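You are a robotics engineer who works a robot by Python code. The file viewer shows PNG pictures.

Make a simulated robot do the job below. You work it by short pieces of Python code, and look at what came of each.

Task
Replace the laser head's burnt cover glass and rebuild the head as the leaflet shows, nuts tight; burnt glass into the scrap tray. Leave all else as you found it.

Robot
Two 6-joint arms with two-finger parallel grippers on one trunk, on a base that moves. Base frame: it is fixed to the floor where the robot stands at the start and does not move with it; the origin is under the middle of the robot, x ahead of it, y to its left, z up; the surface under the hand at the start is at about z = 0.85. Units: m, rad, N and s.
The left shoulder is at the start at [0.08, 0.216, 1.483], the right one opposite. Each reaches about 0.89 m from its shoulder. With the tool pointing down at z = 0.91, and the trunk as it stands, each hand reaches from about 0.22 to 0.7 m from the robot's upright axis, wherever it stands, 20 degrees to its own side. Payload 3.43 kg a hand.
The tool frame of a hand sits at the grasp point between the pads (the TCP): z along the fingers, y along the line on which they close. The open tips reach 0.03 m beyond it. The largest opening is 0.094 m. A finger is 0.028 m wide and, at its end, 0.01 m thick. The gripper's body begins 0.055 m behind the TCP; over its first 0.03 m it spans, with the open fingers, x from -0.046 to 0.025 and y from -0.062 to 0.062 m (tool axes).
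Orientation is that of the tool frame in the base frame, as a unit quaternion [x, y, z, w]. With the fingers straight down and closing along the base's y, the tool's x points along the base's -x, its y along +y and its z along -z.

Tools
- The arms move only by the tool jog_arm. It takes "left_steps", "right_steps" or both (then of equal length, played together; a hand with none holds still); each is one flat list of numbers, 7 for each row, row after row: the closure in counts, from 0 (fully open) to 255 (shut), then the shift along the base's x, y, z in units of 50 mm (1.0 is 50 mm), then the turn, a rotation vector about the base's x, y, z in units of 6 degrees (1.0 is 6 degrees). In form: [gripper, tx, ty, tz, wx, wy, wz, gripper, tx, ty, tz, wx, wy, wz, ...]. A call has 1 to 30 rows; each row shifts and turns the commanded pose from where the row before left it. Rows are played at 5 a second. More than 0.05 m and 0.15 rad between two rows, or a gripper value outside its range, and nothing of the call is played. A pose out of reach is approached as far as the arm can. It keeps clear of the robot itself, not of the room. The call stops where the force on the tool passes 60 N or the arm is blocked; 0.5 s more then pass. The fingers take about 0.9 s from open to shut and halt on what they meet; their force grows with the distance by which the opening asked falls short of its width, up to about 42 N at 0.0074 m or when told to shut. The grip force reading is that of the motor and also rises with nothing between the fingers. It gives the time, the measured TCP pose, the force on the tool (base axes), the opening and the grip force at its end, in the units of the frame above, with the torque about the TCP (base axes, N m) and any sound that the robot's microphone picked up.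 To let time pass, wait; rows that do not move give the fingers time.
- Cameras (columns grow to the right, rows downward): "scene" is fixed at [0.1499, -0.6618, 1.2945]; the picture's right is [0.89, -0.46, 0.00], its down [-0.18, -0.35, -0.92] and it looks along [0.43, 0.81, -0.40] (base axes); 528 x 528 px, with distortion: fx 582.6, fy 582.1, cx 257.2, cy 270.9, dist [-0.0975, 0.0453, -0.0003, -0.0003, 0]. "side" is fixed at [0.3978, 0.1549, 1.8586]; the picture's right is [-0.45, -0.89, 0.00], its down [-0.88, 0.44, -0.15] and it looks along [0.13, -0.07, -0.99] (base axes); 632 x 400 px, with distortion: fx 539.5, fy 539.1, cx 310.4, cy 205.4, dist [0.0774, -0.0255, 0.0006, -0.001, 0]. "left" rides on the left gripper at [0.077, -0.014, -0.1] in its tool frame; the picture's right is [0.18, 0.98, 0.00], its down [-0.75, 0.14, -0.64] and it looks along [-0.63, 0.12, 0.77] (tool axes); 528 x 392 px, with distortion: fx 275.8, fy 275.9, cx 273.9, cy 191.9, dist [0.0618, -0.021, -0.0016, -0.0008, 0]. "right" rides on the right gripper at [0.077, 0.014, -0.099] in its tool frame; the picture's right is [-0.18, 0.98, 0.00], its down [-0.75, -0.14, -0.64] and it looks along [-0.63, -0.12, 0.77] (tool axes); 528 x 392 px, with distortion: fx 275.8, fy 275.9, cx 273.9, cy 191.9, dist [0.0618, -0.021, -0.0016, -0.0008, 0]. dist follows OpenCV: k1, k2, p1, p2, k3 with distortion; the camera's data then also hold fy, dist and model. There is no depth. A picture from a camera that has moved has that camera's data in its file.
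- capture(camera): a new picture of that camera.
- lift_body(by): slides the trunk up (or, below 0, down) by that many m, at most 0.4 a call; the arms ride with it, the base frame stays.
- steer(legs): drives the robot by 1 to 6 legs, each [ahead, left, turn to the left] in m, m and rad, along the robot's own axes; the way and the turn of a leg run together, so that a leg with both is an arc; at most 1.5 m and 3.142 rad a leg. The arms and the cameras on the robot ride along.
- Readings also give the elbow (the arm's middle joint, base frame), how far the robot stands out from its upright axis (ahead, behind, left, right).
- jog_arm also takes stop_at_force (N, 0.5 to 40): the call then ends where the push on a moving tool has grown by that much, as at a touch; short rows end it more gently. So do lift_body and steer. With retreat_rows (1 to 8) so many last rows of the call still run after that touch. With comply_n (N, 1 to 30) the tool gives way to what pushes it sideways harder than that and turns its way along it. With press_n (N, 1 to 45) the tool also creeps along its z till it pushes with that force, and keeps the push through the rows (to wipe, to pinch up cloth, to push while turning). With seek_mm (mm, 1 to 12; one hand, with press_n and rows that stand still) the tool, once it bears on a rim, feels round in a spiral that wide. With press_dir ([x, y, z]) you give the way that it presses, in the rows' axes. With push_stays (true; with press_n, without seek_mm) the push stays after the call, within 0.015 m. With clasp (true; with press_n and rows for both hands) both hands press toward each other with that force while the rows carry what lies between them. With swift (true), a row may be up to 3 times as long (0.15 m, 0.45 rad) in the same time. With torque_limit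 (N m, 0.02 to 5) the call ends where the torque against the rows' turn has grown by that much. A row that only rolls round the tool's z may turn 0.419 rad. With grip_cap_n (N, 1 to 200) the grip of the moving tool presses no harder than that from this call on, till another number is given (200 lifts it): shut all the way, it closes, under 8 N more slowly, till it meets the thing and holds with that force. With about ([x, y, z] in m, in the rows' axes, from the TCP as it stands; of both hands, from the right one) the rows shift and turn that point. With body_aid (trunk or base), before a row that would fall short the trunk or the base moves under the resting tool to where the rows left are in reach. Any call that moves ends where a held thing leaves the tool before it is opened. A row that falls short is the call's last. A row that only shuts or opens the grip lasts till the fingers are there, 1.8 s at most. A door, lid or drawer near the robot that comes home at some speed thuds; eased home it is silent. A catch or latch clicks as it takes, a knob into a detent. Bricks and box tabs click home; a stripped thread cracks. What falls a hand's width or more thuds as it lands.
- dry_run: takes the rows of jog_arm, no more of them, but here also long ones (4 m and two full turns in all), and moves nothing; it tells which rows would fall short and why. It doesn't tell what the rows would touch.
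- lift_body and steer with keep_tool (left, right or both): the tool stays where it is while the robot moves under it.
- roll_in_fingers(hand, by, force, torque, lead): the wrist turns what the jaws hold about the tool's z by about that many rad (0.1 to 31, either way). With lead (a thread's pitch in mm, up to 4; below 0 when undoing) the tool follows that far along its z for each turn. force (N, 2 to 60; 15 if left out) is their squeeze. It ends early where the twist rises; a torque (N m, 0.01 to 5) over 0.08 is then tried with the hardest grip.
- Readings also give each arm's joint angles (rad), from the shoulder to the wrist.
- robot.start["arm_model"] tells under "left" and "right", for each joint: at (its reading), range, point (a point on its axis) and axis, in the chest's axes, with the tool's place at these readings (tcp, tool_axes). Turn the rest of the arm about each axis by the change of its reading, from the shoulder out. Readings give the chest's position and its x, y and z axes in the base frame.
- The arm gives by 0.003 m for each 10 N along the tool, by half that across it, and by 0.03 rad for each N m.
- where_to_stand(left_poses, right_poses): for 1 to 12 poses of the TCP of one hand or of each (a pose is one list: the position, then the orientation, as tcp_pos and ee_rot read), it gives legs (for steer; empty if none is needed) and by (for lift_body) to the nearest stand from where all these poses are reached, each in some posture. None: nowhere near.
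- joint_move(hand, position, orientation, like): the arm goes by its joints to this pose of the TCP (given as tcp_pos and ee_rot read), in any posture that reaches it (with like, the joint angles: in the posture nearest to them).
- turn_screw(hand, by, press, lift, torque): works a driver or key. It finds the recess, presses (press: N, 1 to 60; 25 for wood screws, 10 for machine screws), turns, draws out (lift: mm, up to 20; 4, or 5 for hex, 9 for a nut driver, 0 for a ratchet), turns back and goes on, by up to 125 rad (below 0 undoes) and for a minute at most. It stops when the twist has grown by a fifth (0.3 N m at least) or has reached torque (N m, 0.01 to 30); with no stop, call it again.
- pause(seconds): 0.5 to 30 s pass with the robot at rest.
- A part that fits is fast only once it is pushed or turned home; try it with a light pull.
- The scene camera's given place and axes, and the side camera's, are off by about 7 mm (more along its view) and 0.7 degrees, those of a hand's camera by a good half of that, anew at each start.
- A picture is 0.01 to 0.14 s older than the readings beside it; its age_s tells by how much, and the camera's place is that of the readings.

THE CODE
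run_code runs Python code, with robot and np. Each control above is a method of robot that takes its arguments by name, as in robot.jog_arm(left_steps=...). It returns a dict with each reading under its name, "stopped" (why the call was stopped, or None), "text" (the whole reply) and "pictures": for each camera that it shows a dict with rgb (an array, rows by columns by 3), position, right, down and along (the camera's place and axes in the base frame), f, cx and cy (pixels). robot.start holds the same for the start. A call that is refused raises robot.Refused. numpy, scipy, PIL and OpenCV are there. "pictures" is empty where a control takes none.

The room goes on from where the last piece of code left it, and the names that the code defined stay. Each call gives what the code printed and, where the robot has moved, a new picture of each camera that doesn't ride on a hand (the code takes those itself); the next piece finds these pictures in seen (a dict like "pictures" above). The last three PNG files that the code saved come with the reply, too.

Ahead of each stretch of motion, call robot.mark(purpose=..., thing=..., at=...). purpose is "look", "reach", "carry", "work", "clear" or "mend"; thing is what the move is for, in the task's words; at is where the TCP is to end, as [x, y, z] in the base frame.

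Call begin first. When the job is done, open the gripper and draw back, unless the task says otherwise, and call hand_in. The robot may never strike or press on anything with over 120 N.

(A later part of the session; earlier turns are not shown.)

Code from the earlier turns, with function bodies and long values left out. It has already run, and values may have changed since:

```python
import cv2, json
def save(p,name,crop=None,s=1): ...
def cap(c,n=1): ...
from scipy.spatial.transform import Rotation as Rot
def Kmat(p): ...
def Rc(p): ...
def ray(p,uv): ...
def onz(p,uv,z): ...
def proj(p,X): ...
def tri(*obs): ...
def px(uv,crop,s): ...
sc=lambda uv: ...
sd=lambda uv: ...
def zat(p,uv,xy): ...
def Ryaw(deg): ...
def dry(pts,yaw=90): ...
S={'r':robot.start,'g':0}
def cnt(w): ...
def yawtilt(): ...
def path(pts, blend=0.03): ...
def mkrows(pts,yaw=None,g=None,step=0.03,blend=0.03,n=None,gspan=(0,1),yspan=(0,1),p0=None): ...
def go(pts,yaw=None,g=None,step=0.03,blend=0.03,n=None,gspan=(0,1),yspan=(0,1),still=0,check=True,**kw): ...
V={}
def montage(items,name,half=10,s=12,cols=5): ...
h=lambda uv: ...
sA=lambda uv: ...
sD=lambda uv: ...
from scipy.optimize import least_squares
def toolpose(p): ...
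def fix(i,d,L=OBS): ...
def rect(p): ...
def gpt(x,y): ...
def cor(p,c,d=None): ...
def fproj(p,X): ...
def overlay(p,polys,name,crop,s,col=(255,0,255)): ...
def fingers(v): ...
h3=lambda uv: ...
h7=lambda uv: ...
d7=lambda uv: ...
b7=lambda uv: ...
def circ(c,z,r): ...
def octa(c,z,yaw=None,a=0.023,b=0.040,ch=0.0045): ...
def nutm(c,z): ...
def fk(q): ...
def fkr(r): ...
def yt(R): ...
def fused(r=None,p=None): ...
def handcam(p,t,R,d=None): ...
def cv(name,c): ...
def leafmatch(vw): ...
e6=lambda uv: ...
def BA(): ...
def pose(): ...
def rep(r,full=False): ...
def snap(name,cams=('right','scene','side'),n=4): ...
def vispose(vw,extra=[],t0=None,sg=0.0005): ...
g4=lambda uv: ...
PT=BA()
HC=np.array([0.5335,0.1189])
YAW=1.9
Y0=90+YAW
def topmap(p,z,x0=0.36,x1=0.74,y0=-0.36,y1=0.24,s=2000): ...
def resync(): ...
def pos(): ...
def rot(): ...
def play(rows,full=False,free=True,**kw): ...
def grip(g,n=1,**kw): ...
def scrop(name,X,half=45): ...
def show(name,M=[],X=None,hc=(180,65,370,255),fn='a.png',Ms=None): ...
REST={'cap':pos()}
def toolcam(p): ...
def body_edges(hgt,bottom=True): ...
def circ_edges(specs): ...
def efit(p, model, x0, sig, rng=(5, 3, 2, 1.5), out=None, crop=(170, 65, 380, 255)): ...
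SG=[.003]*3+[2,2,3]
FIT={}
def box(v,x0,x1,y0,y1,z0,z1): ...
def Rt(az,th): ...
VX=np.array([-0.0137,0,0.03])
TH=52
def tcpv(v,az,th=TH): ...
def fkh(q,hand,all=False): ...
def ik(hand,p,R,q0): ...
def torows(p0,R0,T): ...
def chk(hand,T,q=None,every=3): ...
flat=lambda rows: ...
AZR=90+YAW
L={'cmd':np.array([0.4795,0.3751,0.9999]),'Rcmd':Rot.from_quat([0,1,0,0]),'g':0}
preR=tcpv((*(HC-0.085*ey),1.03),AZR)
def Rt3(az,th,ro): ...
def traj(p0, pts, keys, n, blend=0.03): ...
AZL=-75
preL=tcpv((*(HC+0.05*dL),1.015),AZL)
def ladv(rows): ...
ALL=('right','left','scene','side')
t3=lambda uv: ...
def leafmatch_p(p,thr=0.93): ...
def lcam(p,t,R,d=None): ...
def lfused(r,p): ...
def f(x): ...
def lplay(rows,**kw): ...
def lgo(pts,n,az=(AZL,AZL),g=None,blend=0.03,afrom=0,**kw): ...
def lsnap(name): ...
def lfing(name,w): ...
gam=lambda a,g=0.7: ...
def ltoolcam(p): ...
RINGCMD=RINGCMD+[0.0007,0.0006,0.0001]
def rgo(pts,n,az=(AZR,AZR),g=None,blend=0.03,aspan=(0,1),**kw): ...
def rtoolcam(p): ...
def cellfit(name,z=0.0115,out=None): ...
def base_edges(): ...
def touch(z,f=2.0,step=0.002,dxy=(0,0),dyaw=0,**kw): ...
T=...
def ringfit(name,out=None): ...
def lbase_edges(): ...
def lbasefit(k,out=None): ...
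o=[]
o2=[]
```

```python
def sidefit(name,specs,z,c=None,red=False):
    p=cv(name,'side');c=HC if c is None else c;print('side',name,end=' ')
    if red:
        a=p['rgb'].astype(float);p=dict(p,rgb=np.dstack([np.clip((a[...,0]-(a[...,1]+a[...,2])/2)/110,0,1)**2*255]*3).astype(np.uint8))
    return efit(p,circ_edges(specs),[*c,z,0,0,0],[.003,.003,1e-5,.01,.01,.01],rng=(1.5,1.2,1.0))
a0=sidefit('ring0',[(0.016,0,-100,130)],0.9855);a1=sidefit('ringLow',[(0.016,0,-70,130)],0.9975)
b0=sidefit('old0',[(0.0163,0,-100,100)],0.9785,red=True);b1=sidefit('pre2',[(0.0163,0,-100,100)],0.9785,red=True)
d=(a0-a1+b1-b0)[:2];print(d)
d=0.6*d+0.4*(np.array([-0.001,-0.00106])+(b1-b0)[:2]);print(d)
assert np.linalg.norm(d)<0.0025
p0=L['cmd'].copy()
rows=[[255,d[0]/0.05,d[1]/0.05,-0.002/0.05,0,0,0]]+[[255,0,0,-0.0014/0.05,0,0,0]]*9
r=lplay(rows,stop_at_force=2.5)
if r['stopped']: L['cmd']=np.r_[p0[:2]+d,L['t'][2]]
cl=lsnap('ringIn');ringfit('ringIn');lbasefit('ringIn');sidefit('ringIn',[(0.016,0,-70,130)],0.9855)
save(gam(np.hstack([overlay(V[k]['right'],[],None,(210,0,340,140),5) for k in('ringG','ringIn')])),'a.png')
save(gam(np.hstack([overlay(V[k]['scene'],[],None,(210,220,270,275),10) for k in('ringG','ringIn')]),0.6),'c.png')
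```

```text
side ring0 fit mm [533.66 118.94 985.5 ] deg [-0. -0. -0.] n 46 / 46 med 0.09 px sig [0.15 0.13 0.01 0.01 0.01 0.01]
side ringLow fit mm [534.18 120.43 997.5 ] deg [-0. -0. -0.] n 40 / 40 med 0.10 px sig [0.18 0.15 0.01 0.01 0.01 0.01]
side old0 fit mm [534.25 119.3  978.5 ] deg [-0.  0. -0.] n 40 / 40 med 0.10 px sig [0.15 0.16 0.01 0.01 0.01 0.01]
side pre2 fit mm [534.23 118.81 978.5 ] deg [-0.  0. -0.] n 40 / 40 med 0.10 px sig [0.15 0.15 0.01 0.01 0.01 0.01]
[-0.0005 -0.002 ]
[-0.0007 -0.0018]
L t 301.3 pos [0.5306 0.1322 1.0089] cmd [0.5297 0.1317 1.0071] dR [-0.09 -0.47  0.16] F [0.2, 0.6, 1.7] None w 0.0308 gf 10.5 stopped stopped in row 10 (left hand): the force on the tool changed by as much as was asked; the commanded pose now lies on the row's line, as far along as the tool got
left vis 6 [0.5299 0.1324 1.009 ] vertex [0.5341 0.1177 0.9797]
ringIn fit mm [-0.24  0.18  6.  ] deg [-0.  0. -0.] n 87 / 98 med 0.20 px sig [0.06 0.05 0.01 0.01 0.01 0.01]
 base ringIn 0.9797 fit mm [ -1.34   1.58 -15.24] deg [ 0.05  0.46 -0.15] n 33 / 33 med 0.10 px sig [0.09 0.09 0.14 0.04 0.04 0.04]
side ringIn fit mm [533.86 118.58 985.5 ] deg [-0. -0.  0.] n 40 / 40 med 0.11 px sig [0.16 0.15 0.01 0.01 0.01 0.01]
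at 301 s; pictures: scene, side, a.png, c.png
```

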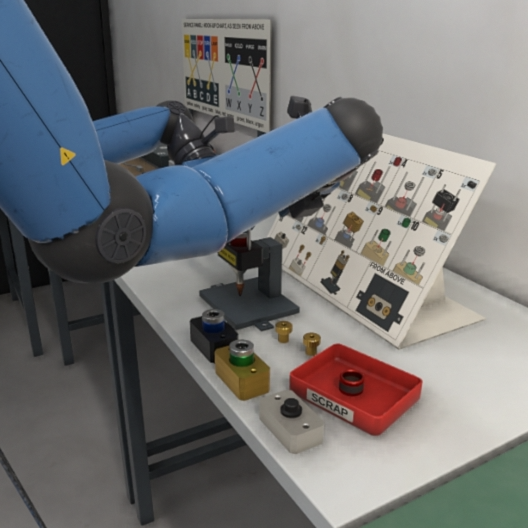

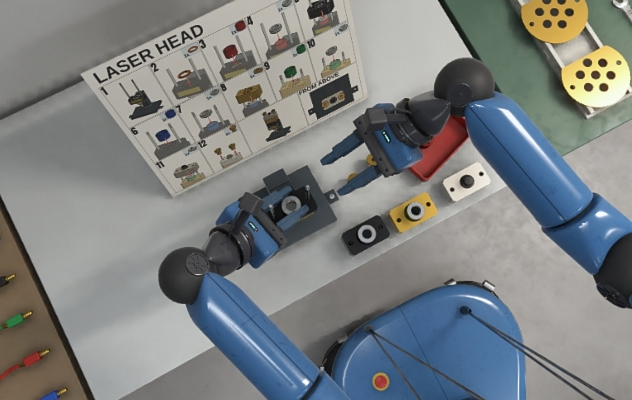

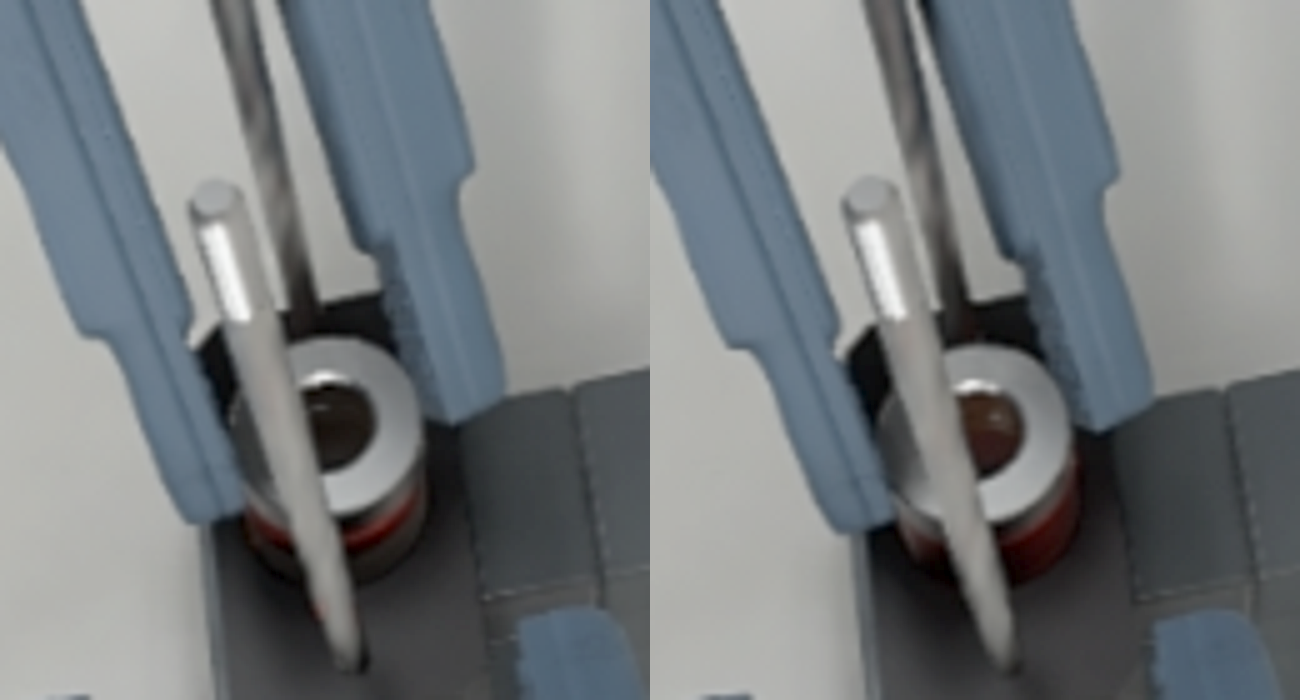

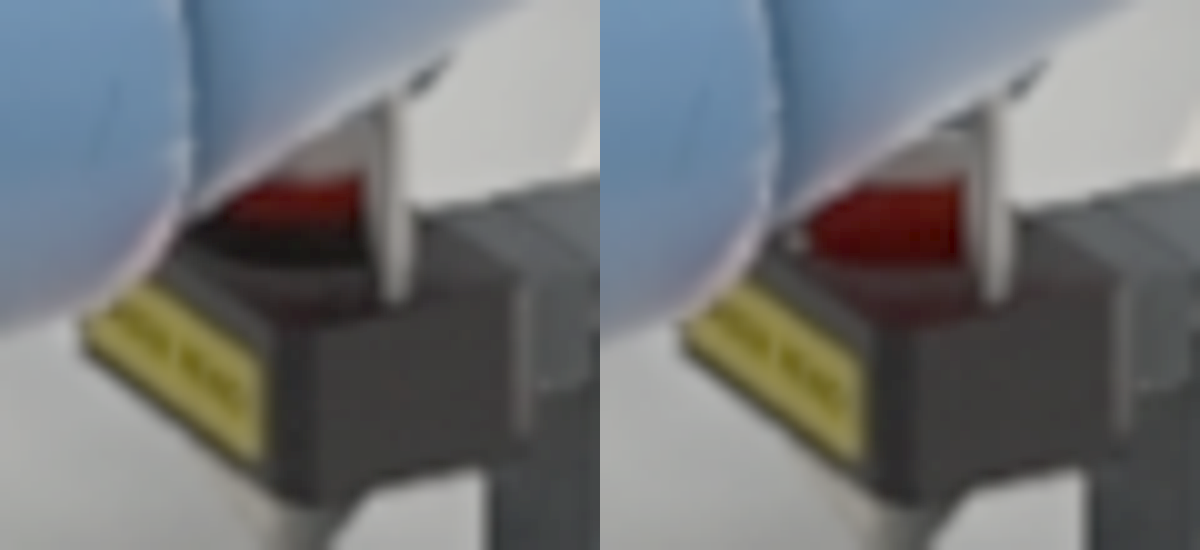

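```python
LPARK=tcpv((0.47,0.32,1.0),AZL)
robot.mark(purpose='clear',thing='ring on the new cover glass',at=[float(x) for x in LPARK])
lplay([[cnt(0.043),0,0,0,0,0,0]])
TL=traj(L['cmd'],[L['cmd']+[0,0.002,0.02],preL,LPARK],[(0,AZL,TH,0,L['g']),(0.45,AZL,TH,0,L['g']),(1,AZL,TH,0,0)],30,0.02)
def restpose(k,ref):
    v=V[k+'Rel'];t=(v['t']+V[k+'T']['t'])/2;f=FIT[k+'Rel'];return t+[*(f[:2]-ref),0]
PB=restpose('blk',(0.0002,0));PB[2]=0.9033;print(PB)
robot.mark(purpose='reach',thing='black body with the blue lens',at=[float(x) for x in PB])
g=cnt(0.058);g0=S['g']
T0=[(PB+[0,0,dz],Rt3(AZR,0,-180),g) for dz in(0.018,0.005,0)]
D=path([PB+[0,0,0.036],(PB[0],PB[1],1.025),pos()],0.05);s=np.r_[0,np.cumsum(np.linalg.norm(np.diff(D,axis=0),axis=1))]
n=27;vv=np.interp(np.arange(n),[0,6,22,26],[2.2,1,0.8,0.2]);u=np.r_[0,np.cumsum(vv)]/vv.sum();w=np.interp(np.arange(n),[0,2,24,26],[0.4,1,1,0.4]);w=np.r_[0,np.cumsum(w)]/w.sum()
TR=[(np.array([np.interp(u[i]*s[-1],s,D[:,k]) for k in range(3)]),Rt3(AZR,TH*np.clip((w[i]-0.12)/0.88,0,1),-180*(1-w[i])),g+(g0-g)*min(1,max(0,w[i]*1.4-0.4))) for i in range(n-1,-1,-1)]+T0
rl=torows(L['cmd'],L['Rcmd'],TL);rr=torows(pos(),rot(),TR)
t=robot.dry_run(left_steps=flat(rl),right_steps=flat(rr))['text'];print(t);assert 'short' not in t
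play(rr,left_steps=flat(rl));ladv(rl)
snap('blk1');FIT['blk1']=efit(toolcam(V['blk1']['right']),body_edges(0.034,False),FIT['blkUp'],SG)
sidefit('blk1',[(0.016,0,-100,130)],0.9855)
show('blk1',[],hc=(170,45,380,235))
overlay(cv('blk1','side'),[],'c.png',(255,170,325,240),10);
```

```text
L t 301.8 pos [0.5309 0.1324 1.0083] cmd [0.5297 0.1317 1.0089] dR [-0.07 -0.4   0.1 ] F [0.5, 0.2, -0.1] [-0.26, 0.38, 0.69] w 0.043 gf 0.1 stopped None
[0.4412 0.0173 0.9033]
max step 0.009 m, 0.000 rad
max step 0.018 m, 0.131 rad
left hand would fall short: row 26, 28 (row 26: joint 5 at its end (1 is at the shoulder); short by 0.01 m and 0.0 rad; no clear posture reaches the last pose from here; it does with the base 0.0 m ahead and 0.1 to the left; it does with the tool turned by [0.035, -0.157, 0.209] rad about the base axes; with body_aid the robot looks for a place from which the rows are in reach)
Traceback (most recent call last):
  File "code56", line 16, in <module>
    t=robot.dry_run(left_steps=flat(rl),right_steps=flat(rr))['text'];print(t);assert 'short' not in t
                                                                                      ^^^^^^^^^^^^^^^^
AssertionError
at 302 s; pictures: scene, side
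```

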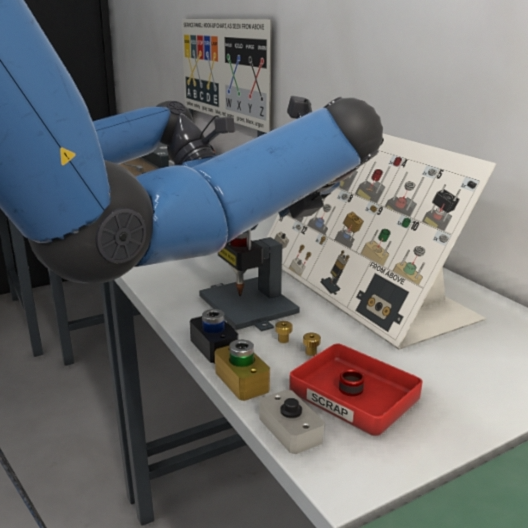

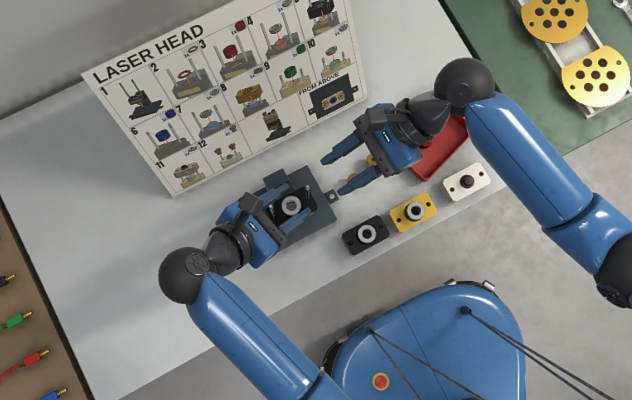

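```python
LPARK=tcpv((0.47,0.32,1.0),-50)
TL=traj(L['cmd'],[L['cmd']+[0,0.002,0.02],preL,LPARK],[(0,AZL,TH,0,L['g']),(0.45,AZL,TH,0,L['g']),(1,-50,TH,0,0)],30,0.02)
rl=torows(L['cmd'],L['Rcmd'],TL)
t=robot.dry_run(left_steps=flat(rl),right_steps=flat(rr))['text'];print(t);assert 'short' not in t
play(rr,left_steps=flat(rl));ladv(rl)
snap('blk1');FIT['blk1']=efit(toolcam(V['blk1']['right']),body_edges(0.034,False),FIT['blkUp'],SG)
sidefit('blk1',[(0.016,0,-100,130)],0.9855)
show('blk1',[],hc=(170,45,380,235))
overlay(cv('blk1','side'),[],'c.png',(255,170,325,240),10);
```

```text
max step 0.009 m, 0.031 rad
every row is in reach
t 308.2 pos [0.4418 0.0167 0.903 ] cmd [0.4412 0.0173 0.9033] yaw,tilt [91.79 -0.03 -0.09] F [0.0, -0.4, 0.7] T [0.0, -0.01, -0.01] w 0.057 gf 0.1 q7 -0.922 stopped None
    left joints allow a turn about the tool's z of: [4.538, -1.222]
fit mm [ -1.04   0.8  -20.76] deg [ 0.37  0.1  -0.  ] n 82 / 82 med 0.10 px sig [0.04 0.09 0.17 0.16 0.28 0.08]
side blk1 fit mm [533.94 118.49 985.5 ] deg [-0. -0. -0.] n 46 / 46 med 0.10 px sig [0.14 0.13 0.01 0.01 0.01 0.01]
at 308 s; pictures: scene, side, a.png, c.png
```

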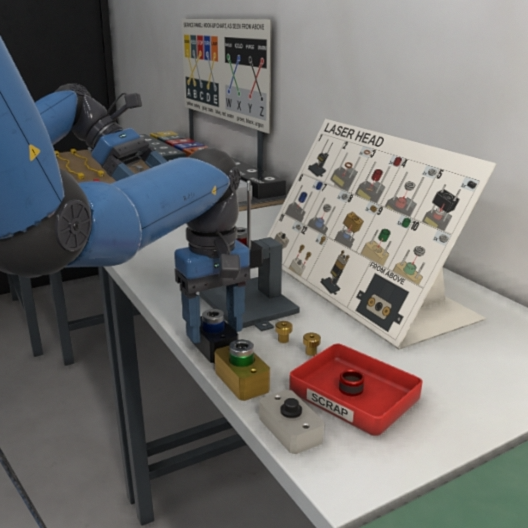

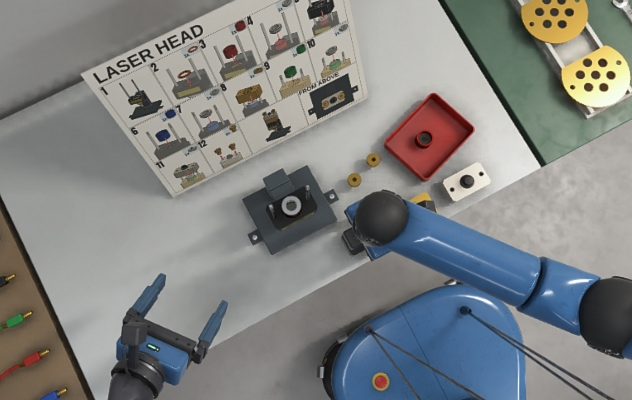

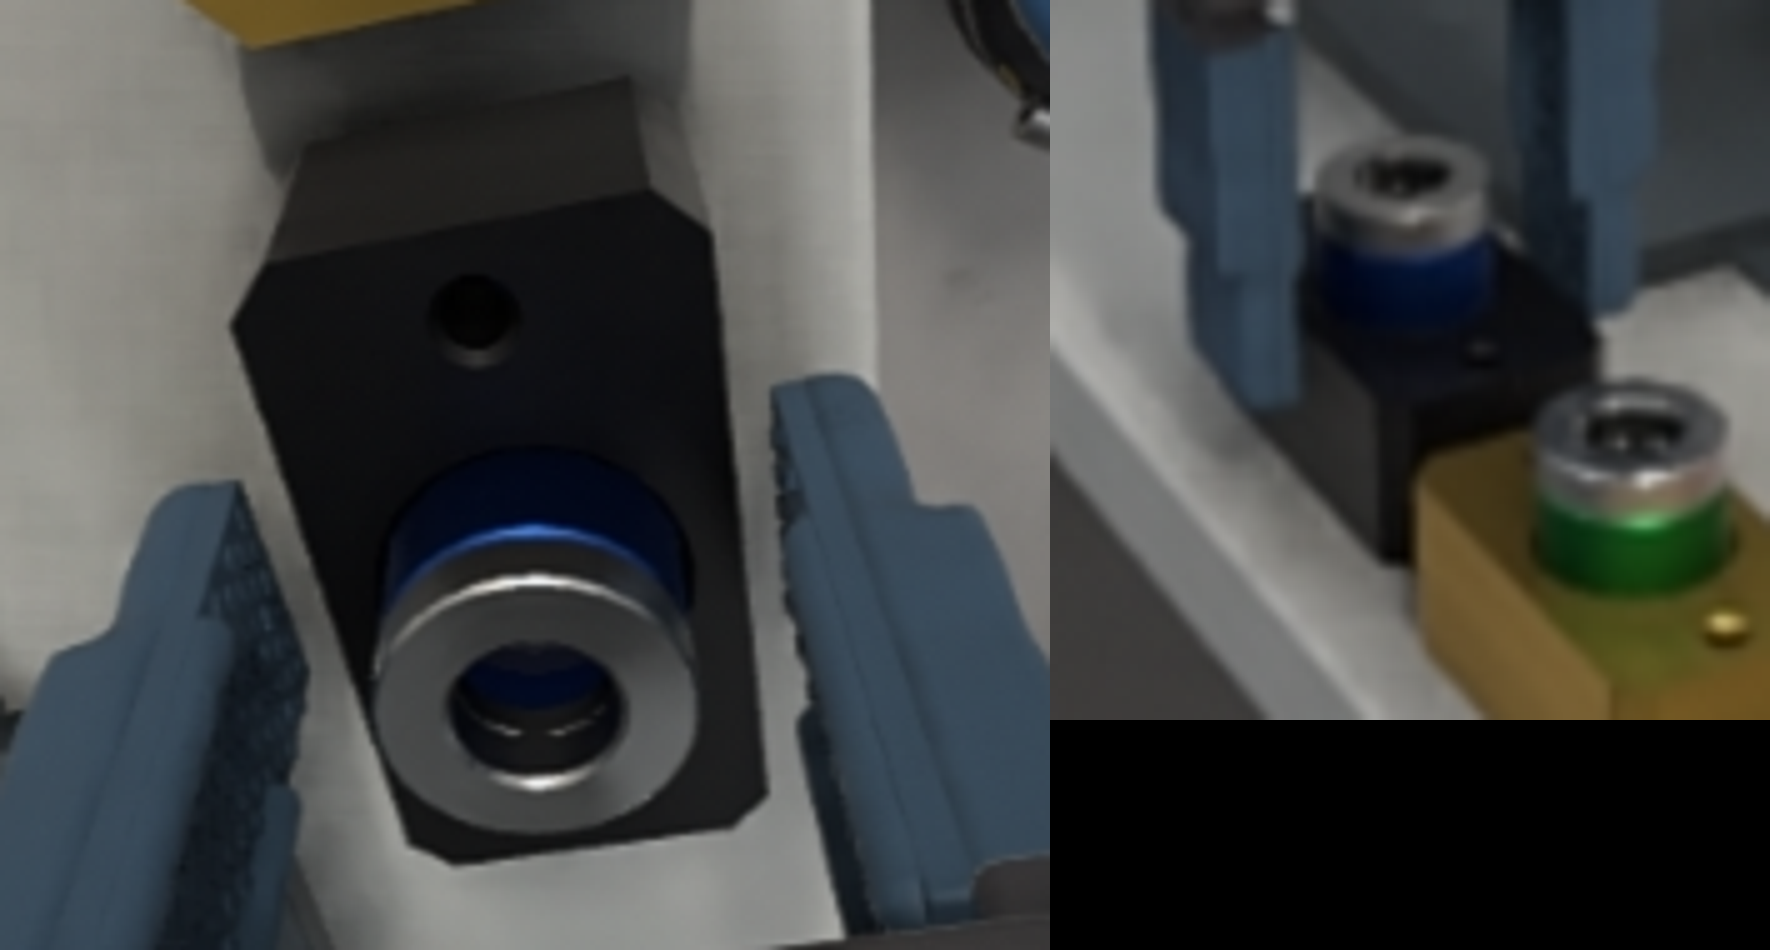

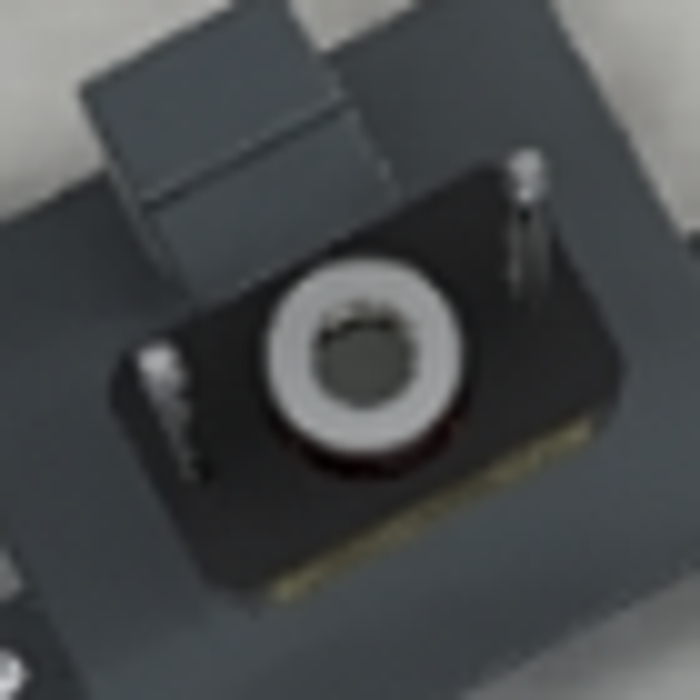

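```python
f=FIT['blk1'];d=np.r_[f[:2]-(0.0002,0),0]
play([[cnt(0.053),*(d/0.05),0,0,0],[255,0,0,0,0,0,0]],free=False,grip_cap_n=30)
snap('blk2',cams=('right',));FIT['blk2']=f=efit(toolcam(V['blk2']['right']),body_edges(0.034,False),FIT['blkUp'],SG)
assert 0.044<S['r']['right_width']<0.051
HT=np.array([0.5336,0.1192])
robot.mark(purpose='carry',thing='black body with the blue lens, onto the rods',at=[*HT,1.019])
p=pos()
go([(p[0],p[1],0.995),(0.587,0.0,1.137),(*(HT-f[:2]),1.137)],yaw=Y0-f[5],blend=[0.045,0.04],step=0.025)
snap('blk3');vispose('blk3',t0=(S['cmd']+S['t'])/2)
FIT['blk3']=efit(toolcam(V['blk3']['right']),body_edges(0.034,False),FIT['blkUp'],SG)
LP=np.array([PT[k] for k in PT if k[0]=='L']);LC=LP.mean(0);LN=np.linalg.svd(LP-LC)[2][2]
def klt(a,b,u,u1=None,win=11):
    g=lambda p:cv2.cvtColor(p['rgb'],cv2.COLOR_RGB2GRAY);u=np.float32(u).reshape(-1,1,2);u1=u.copy() if u1 is None else np.float32(u1).reshape(-1,1,2)
    v,st,er=cv2.calcOpticalFlowPyrLK(g(a),g(b),u,u1,winSize=(win,win),maxLevel=1,flags=cv2.OPTFLOW_USE_INITIAL_FLOW,criteria=(3,50,0.001));return v[:,0],(st[:,0]==1)&(er[:,0]<8)
def relpose(name,ref):
    a,b=V[ref],V[name];ca,cb=cv(ref,'right'),cv(name,'right')
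    m=np.zeros((392,528),np.uint8);q=fproj(ca,np.array([gpt(x,y) for x in range(40,840,6) for y in range(70,600,6)]))
    for x,y in q[(np.abs(q-[264,196])<[256,188]).all(1)]:
        if x<165 and y<250: cv2.circle(m,(int(x),int(y)),2,255,-1)
    u=cv2.goodFeaturesToTrack(cv2.cvtColor(a['right']['rgb'],cv2.COLOR_RGB2GRAY),60,0.05,8,mask=m)[:,0]
    X=[]
    for w in u: o,d=ray(ca,w);X.append(o+d*((LC-o)@LN)/(d@LN))
    X=np.array(X+[PT['postFR'],PT['postFL'],PT['pFR']]);u=fproj(ca,X);v,ok=klt(a['right'],b['right'],u,fproj(cb,X));ok&=(u>6).all(1)
    Y=np.array([(0.0244,y,-0.0641) for y in(-.0392,-.0215,.0215,.0392)]+[(0.0244,-0.047,-0.055),(0.0244,0,-0.085)]);cs=cv(ref,'scene')
    us=fproj(cs,Y@a['R2'].T+a['t2']);vs,oks=klt(a['scene'],b['scene'],us,fproj(cs,Y@b['R2'].T+b['t2']),9)
    def f(x):
        t=b['t2']+x[:3];R=Rot.from_rotvec(x[3:]).as_matrix()@b['R2']
        return np.r_[((fproj(handcam(b['right'],t,R),X)-v)[ok]/0.12).ravel(),((fproj(cs,Y@R.T+t)-vs)[oks]/0.12).ravel(),x[:3]/0.0008,x[3:]/0.002]
    r=least_squares(f,np.zeros(6),loss='soft_l1',x_scale=0.001);sg=np.sqrt(np.diag(np.linalg.inv(r.jac.T@r.jac)))
    t=b['t2']+r.x[:3];R=Rot.from_rotvec(r.x[3:]).as_matrix()@b['R2'];print('rel',name,ref,ok.sum(),oks.sum(),t,yt(R),'sig',(sg[:3]*1000).round(2),'rms %.2f'%r.fun.std());return t,R
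def bodyworld(t,R,f,hh):
    Q=R@Ryaw(90).as_matrix().T;B_=Q@Rot.from_rotvec(f[3:],degrees=True).as_matrix();c=t+Q@f[:3]+B_@[0,0,-hh]
    print('   body bottom',c,'rot',Rot.from_matrix(B_).as_rotvec(degrees=True).round(2));return c,Rot.from_matrix(B_).as_rotvec(degrees=True)
for k in('capG','goldG','blkG'): vispose(k)
FIT['Q']=efit(toolcam(V['Q']['right']),body_edges(0.027),FIT['capG'],SG)
for k,hh in(('Q',0.027),('capG',0.027),('gold0',.034),('goldG',0.034),('blk0',.034),('capUp',0.027),('goldUp',0.034),('blkUp',0.034),('blk3',0.034)):
    bodyworld(*relpose(k,'capUp'),FIT[k],hh)
show('blk3',[],hc=(170,45,380,235),X=np.r_[HC,1.09])
```

```text
t 309.7 pos [0.44   0.0179 0.9039] cmd [0.4401 0.018  0.9032] yaw,tilt [91.73 -0.11 -0.08] F [-0.7, -0.9, 1.2] T [-0.19, 0.02, -0.03] w 0.0458 gf 25.6 q7 -0.918 stopped None
fit mm [  0.23  -0.06 -21.53] deg [ 0.38 -0.01  0.08] n 82 / 82 med 0.09 px sig [0.05 0.09 0.17 0.15 0.27 0.08]
t 314.4 pos [0.5331 0.1196 1.136 ] cmd [0.5334 0.1193 1.137 ] yaw,tilt [91.71 -0.16 -0.13] F [0.5, -0.6, -3.4] T [0.0, -0.01, -0.02] w 0.0458 gf 25.6 q7 -0.883 stopped None
vis blk3 18 [0.5334 0.1196 1.1363] [91.7  -0.16 -0.11] sig [0.0002 0.0003 0.0003] rms 0.21
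fit mm [  0.24   0.09 -21.75] deg [0.41 0.05 0.1 ] n 82 / 82 med 0.10 px sig [0.05 0.09 0.19 0.17 0.27 0.09]
vis capG 14 [0.5332 0.1199 1.07  ] [92.16  0.04 -0.23] sig [0.0002 0.0002 0.0003] rms 0.28
vis goldG 13 [0.5335 0.1182 1.0366] [91.62 -0.24  0.27] sig [0.0002 0.0003 0.0003] rms 0.48
vis blkG 9 [0.5334 0.1194 1.019 ] [91.78  0.33  0.12] sig [0.0003 0.0003 0.0003] rms 0.38
fit mm [ -0.4   -0.15 -10.1 ] deg [ 0.26  0.23 -0.27] n 122 / 125 med 0.09 px sig [0.04 0.05 0.1  0.08 0.18 0.06]
rel Q capUp 40 4 [0.5338 0.1195 1.0698] [92.09  0.05 -0.22] sig [0.11 0.15 0.11] rms 10.34
   body bottom [0.5333 0.1193 1.0327] rot [0.03 0.19 1.83]
rel capG capUp 38 4 [0.5332 0.1199 1.07  ] [92.13  0.01 -0.2 ] sig [0.11 0.13 0.14] rms 2.19
   body bottom [0.5334 0.1187 1.033 ] rot [-0.    0.19  1.87]
rel gold0 capUp 13 4 [0.5338 0.1191 1.0376] [92.13 -0.39  0.08] sig [0.1  0.13 0.28] rms 213.30
   body bottom [0.5335 0.1189 1.0003] rot [-0.55  0.33  1.9 ]
rel goldG capUp 16 3 [0.5338 0.1183 1.037 ] [91.65 -0.36  0.16] sig [0.11 0.21 0.17] rms 9.72
   body bottom [0.5337 0.1189 1.0002] rot [-0.43  0.32  1.87]
rel blk0 capUp 9 3 [0.532  0.1177 1.0197] [91.75  0.26  0.06] sig [0.13 0.26 0.2 ] rms 16.14
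   body bottom [0.5337 0.1194 0.9641] rot [ 0.08 -0.01  1.86]
rel capUp capUp 62 6 [0.5339 0.1193 1.1234] [92.17  0.09 -0.17] sig [0.06 0.09 0.06] rms 0.00
   body bottom [0.5341 0.1181 1.0864] rot [-0.    0.06  1.92]
rel goldUp capUp 12 5 [0.5335 0.1193 1.1229] [91.56 -0.32  0.16] sig [0.15 0.26 0.12] rms 1.22
   body bottom [0.5334 0.1198 1.0862] rot [-0.51  0.44  1.83]
rel blkUp capUp 57 6 [0.5346 0.1195 1.1381] [91.78  0.16  0.14] sig [0.09 0.14 0.09] rms 1.24
   body bottom [0.5348 0.1197 1.0829] rot [0.36 0.3  1.96]
rel blk3 capUp 50 6 [0.5335 0.119  1.1363] [91.77 -0.16 -0.02] sig [0.1  0.16 0.08] rms 1.25
   body bottom [0.5335 0.1194 1.0805] rot [0.39 0.22 1.87]
at 314 s; pictures: scene, side, a.png
```

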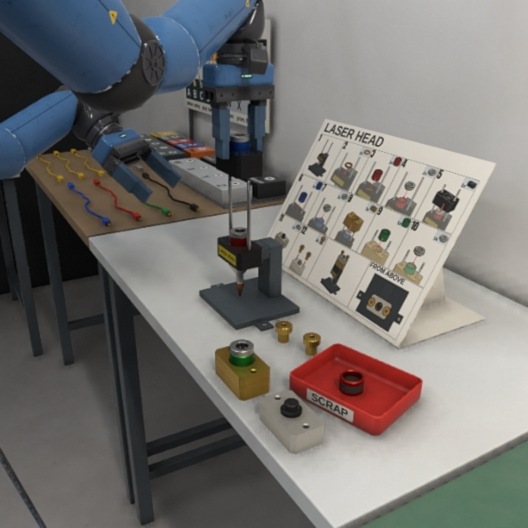

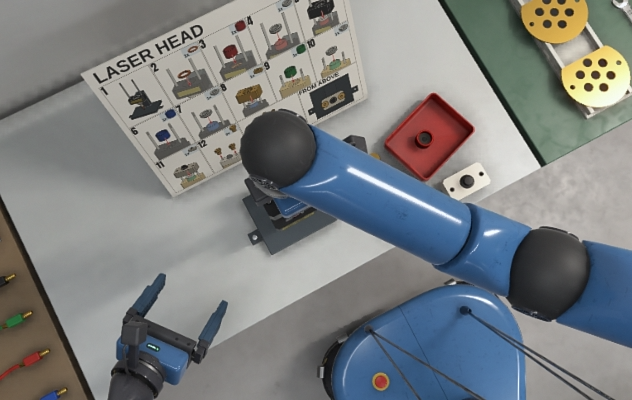

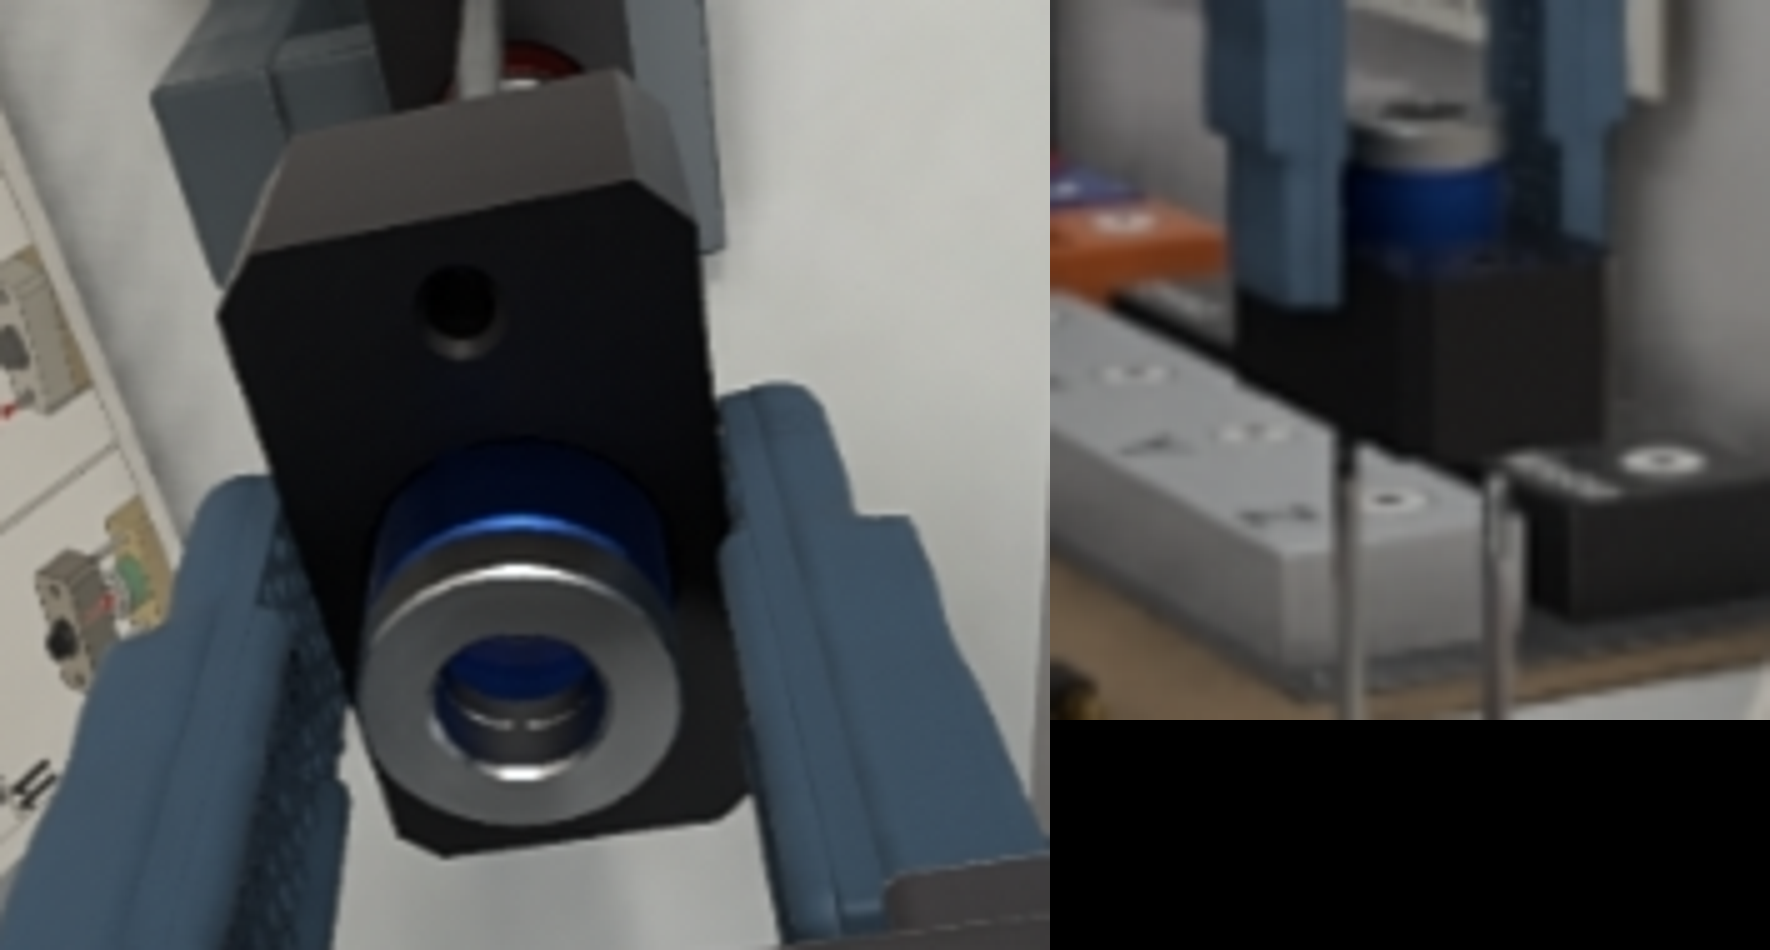

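```python
def slide(segs,f=6,dxy=(0,0),dyaw=0):
    p0=pos();R0=rot();z=p0[2];rows=[]
    for z1,st in segs:
        n=int(np.ceil(abs(z1-z)/st));rows+=[[S['g'],0,0,(z1-z)/n/0.05,0,0,0] for i in range(n)];z=z1
    rows[0][1:3]=np.array(dxy)/0.05;rows[0][6]=dyaw/6;assert len(rows)<=30,len(rows)
    r=play(rows,stop_at_force=f,free=False)
    if r['stopped']: S['cmd'][:2]=p0[:2]+dxy;S['Rcmd']=Rot.from_euler('z',dyaw,degrees=True)*R0;S['k']=2
    return r
slide([(1.126,0.002),(1.046,0.01),(1.037,0.0025),(1.025,0.004),(1.015,0.0018)],f=6,dxy=(0,-0.0002))
snap('blk4');vispose('blk4');FIT['blk4']=efit(toolcam(V['blk4']['right']),body_edges(0.034,False),FIT['blkUp'],SG);bodyworld(V['blk4']['t2'],V['blk4']['R2'],FIT['blk4'],0.034)
show('blk4',[],hc=(170,65,380,255))
save(gam(np.hstack([overlay(V[k]['scene'],[],None,(205,190,280,280),9) for k in('blkG','blk4')]),0.6),'c.png')
```

```text
t 322.2 pos [0.5335 0.1193 1.0186] cmd [0.5333 0.1191 1.015 ] yaw,tilt [91.76 -0.15 -0.1 ] F [-0.5, 0.0, -1.8] T [0.02, 0.02, 0.01] w 0.0458 gf 25.4 q7 -0.885 stopped stopped in row 28 (right hand): the force on the tool changed by as much as was asked; the commanded pose now lies on the row's line, as far along as the tool got
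    stopped in row 28 (right hand): the force on the tool changed by as much as was asked; the commanded pose now lies on the row's line, as far along as the tool got
vis blk4 9 [0.5336 0.1195 1.0195] [91.78 -0.13 -0.08] sig [0.0002 0.0002 0.0003] rms 0.42
fit mm [  0.27  -0.16 -21.21] deg [ 0.12 -0.27 -0.07] n 75 / 82 med 0.09 px sig [0.05 0.09 0.17 0.18 0.33 0.1 ]
   body bottom [0.5339 0.1194 0.9643] rot [ 0.05 -0.14  1.71]
at 322 s; pictures: scene, side, a.png, c.png
```

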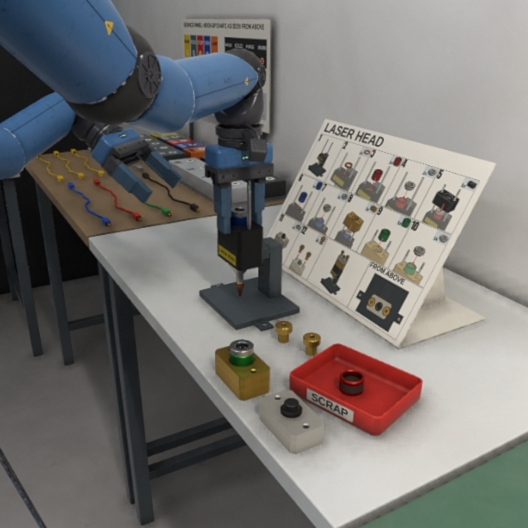

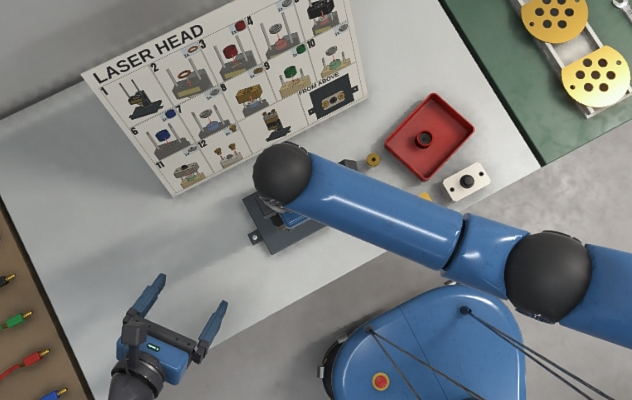

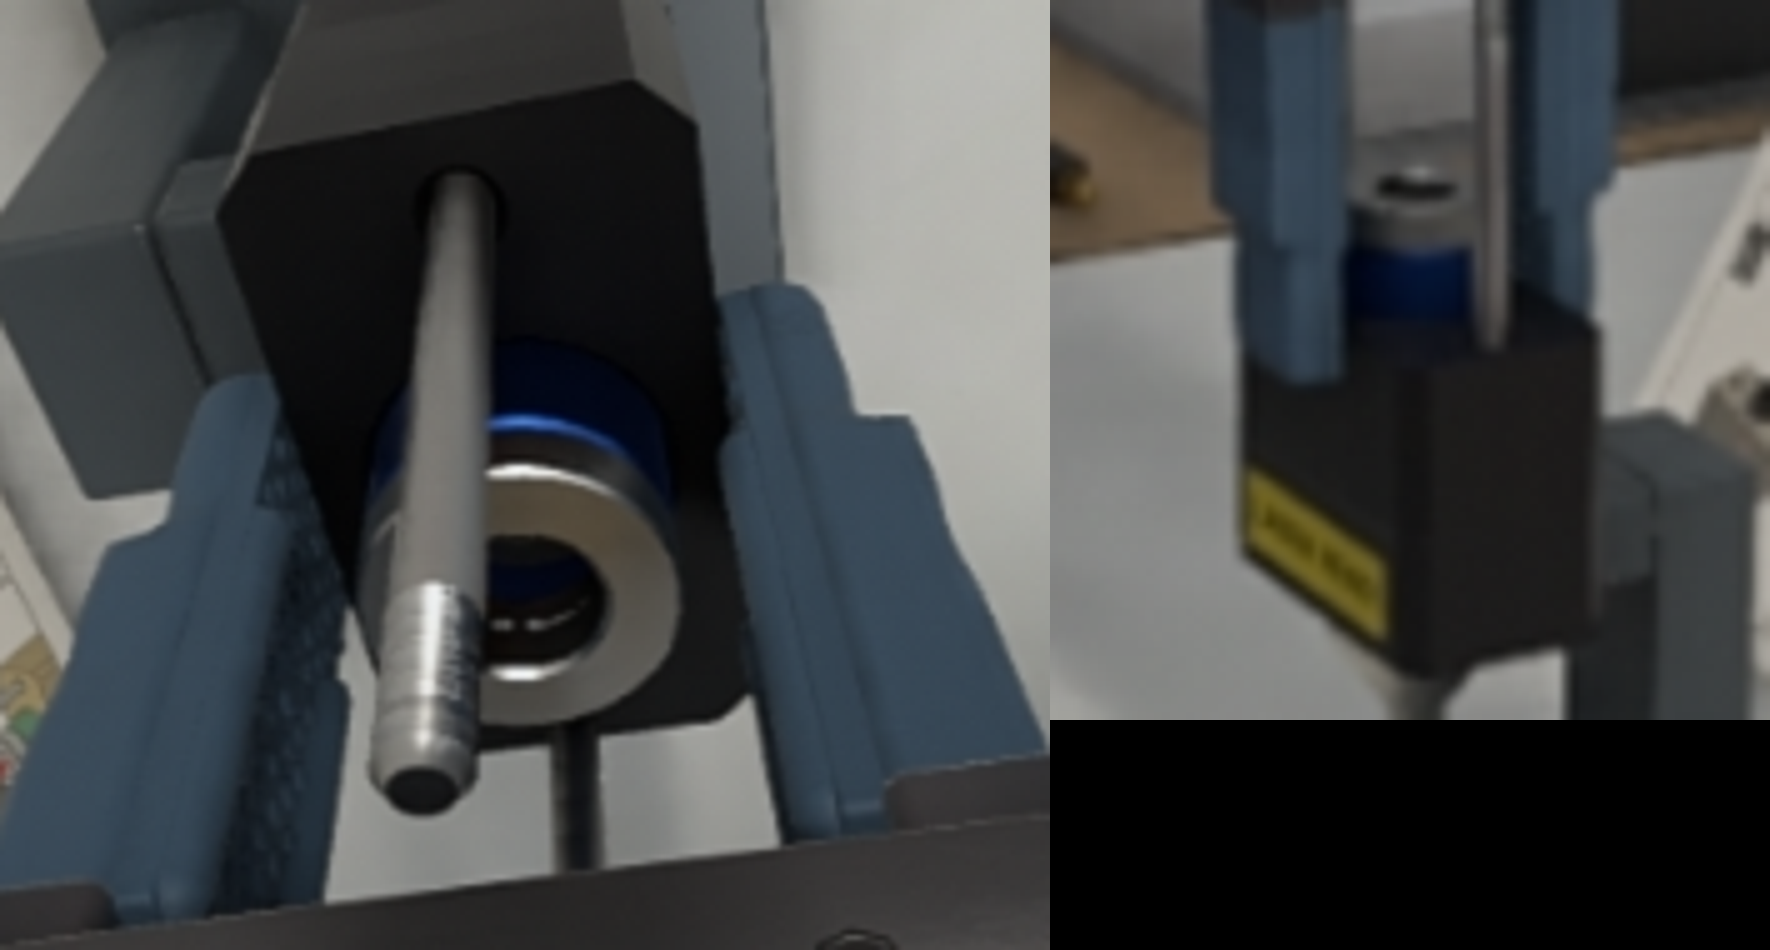

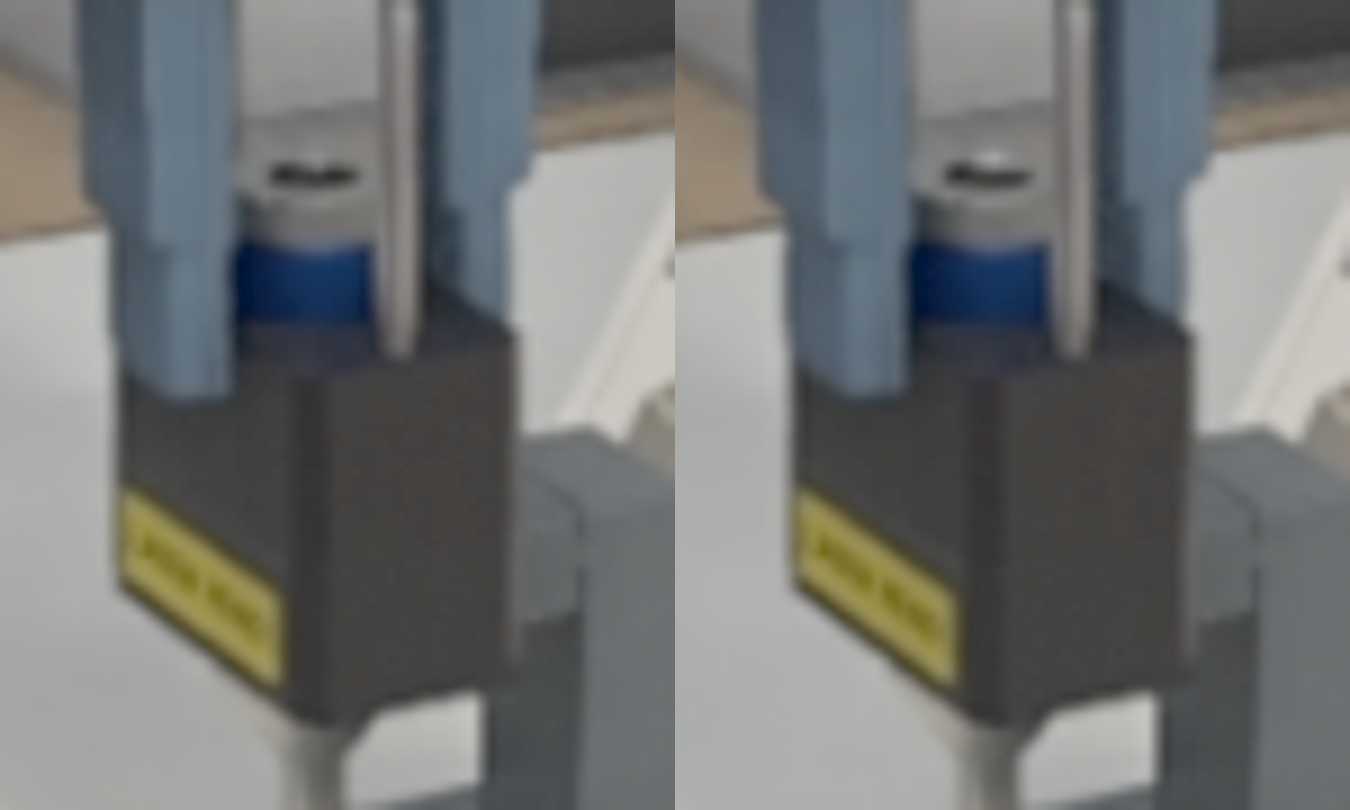

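```python
robot.mark(purpose='clear',thing='black body',at=[*HT,1.09])
grip(cnt(0.059))
S['cmd']=(S['cmd']+V['blk4']['t2'])/2
PG=restpose('gold',(0.0002,0.0009));PG[:2]=(PG[:2]+REST['gold'][:2])/2;PG[2]=0.8866;print(PG)
robot.mark(purpose='reach',thing='gold body with the green lens',at=[float(x) for x in PG])
p=pos()
go([(p[0],p[1],1.09),(0.54,0.03,1.09),(PG[0],PG[1],0.99),PG],yaw=Y0,g=cnt(0.061),blend=[0.025,0.04,0.04])
snap('gold1');f=FIT['gold1']=efit(toolcam(V['gold1']['right']),body_edges(0.034),FIT['goldUp'],SG)
d=np.r_[f[:2]-(0.0002,0.0008),0];assert np.linalg.norm(d)<0.003
play([[cnt(0.056),*(d/0.05),0,0,0],[255,0,0,0,0,0,0]],free=False,grip_cap_n=25)
snap('gold2',cams=('right',));FIT['gold2']=f=efit(toolcam(V['gold2']['right']),body_edges(0.034),FIT['goldUp'],SG)
assert 0.044<S['r']['right_width']<0.052 and np.abs(f[3:]).max()<2
robot.mark(purpose='carry',thing='gold body with the green lens, onto the rods',at=[*HT,1.036])
p=pos()
go([(p[0],p[1],0.985),(0.574,0.0,1.12),(*(HT-f[:2]),1.12)],yaw=Y0-f[5],blend=[0.045,0.04],step=0.025)
snap('gold3');vispose('gold3',t0=(S['cmd']+S['t'])/2)
FIT['gold3']=efit(toolcam(V['gold3']['right']),body_edges(0.034),FIT['goldUp'],SG)
cb,rb=bodyworld(*relpose('gold3','capUp'),FIT['gold3'],0.034)
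show('gold3',[],hc=(170,65,380,255),X=np.r_[HC,1.07])
```

```text
t 323.1 pos [0.534  0.1186 1.019 ] cmd [0.5333 0.1191 1.0186] yaw,tilt [91.78 -0.11 -0.06] F [0.2, 0.0, 0.0] T [-0.02, 0.03, -0.01] w 0.0588 gf 0.2 q7 -0.887 stopped None
    right_mean force: [-0.38, 0.39, -0.61]
[ 0.4395 -0.0801  0.8866]
t 327.1 pos [ 0.4384 -0.0803  0.887 ] cmd [ 0.4395 -0.0801  0.8866] yaw,tilt [91.79  0.05 -0.38] F [0.4, 0.2, 0.0] T [0.0, 0.0, 0.01] w 0.0619 gf 0.0 q7 -1.098 stopped None
fit mm [ 0.98  0.23 -3.54] deg [0.13 0.14 0.04] n 123 / 129 med 0.10 px sig [0.04 0.05 0.11 0.07 0.16 0.06]
t 328.5 pos [ 0.4402 -0.0801  0.8874] cmd [ 0.4399 -0.0807  0.8867] yaw,tilt [91.78  0.18 -0.31] F [-0.4, -0.8, 0.7] T [0.08, -0.01, -0.01] w 0.0499 gf 23.2 q7 -1.101 stopped None
fit mm [ 0.15  0.66 -3.49] deg [0.09 0.18 0.05] n 117 / 129 med 0.10 px sig [0.05 0.05 0.11 0.07 0.16 0.07]
t 333.4 pos [0.5335 0.1185 1.1199] cmd [0.5335 0.1185 1.12  ] yaw,tilt [91.8   0.21  0.05] F [-1.6, -0.2, -3.2] T [0.01, -0.01, 0.01] w 0.0499 gf 23.2 q7 -0.887 stopped None
vis gold3 18 [0.5336 0.118  1.1196] [91.78  0.2   0.03] sig [0.0002 0.0003 0.0003] rms 0.30
fit mm [ 0.2   0.56 -3.33] deg [-0.1   0.28  0.11] n 121 / 129 med 0.14 px sig [0.05 0.06 0.13 0.08 0.16 0.07]
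rel gold3 capUp 61 6 [0.5336 0.118  1.1195] [91.79  0.2   0.02] sig [0.09 0.13 0.08] rms 0.99
   body bottom [0.5338 0.1186 1.0822] rot [-0.09  0.07  1.9 ]
at 333 s; pictures: scene, side, a.png
```

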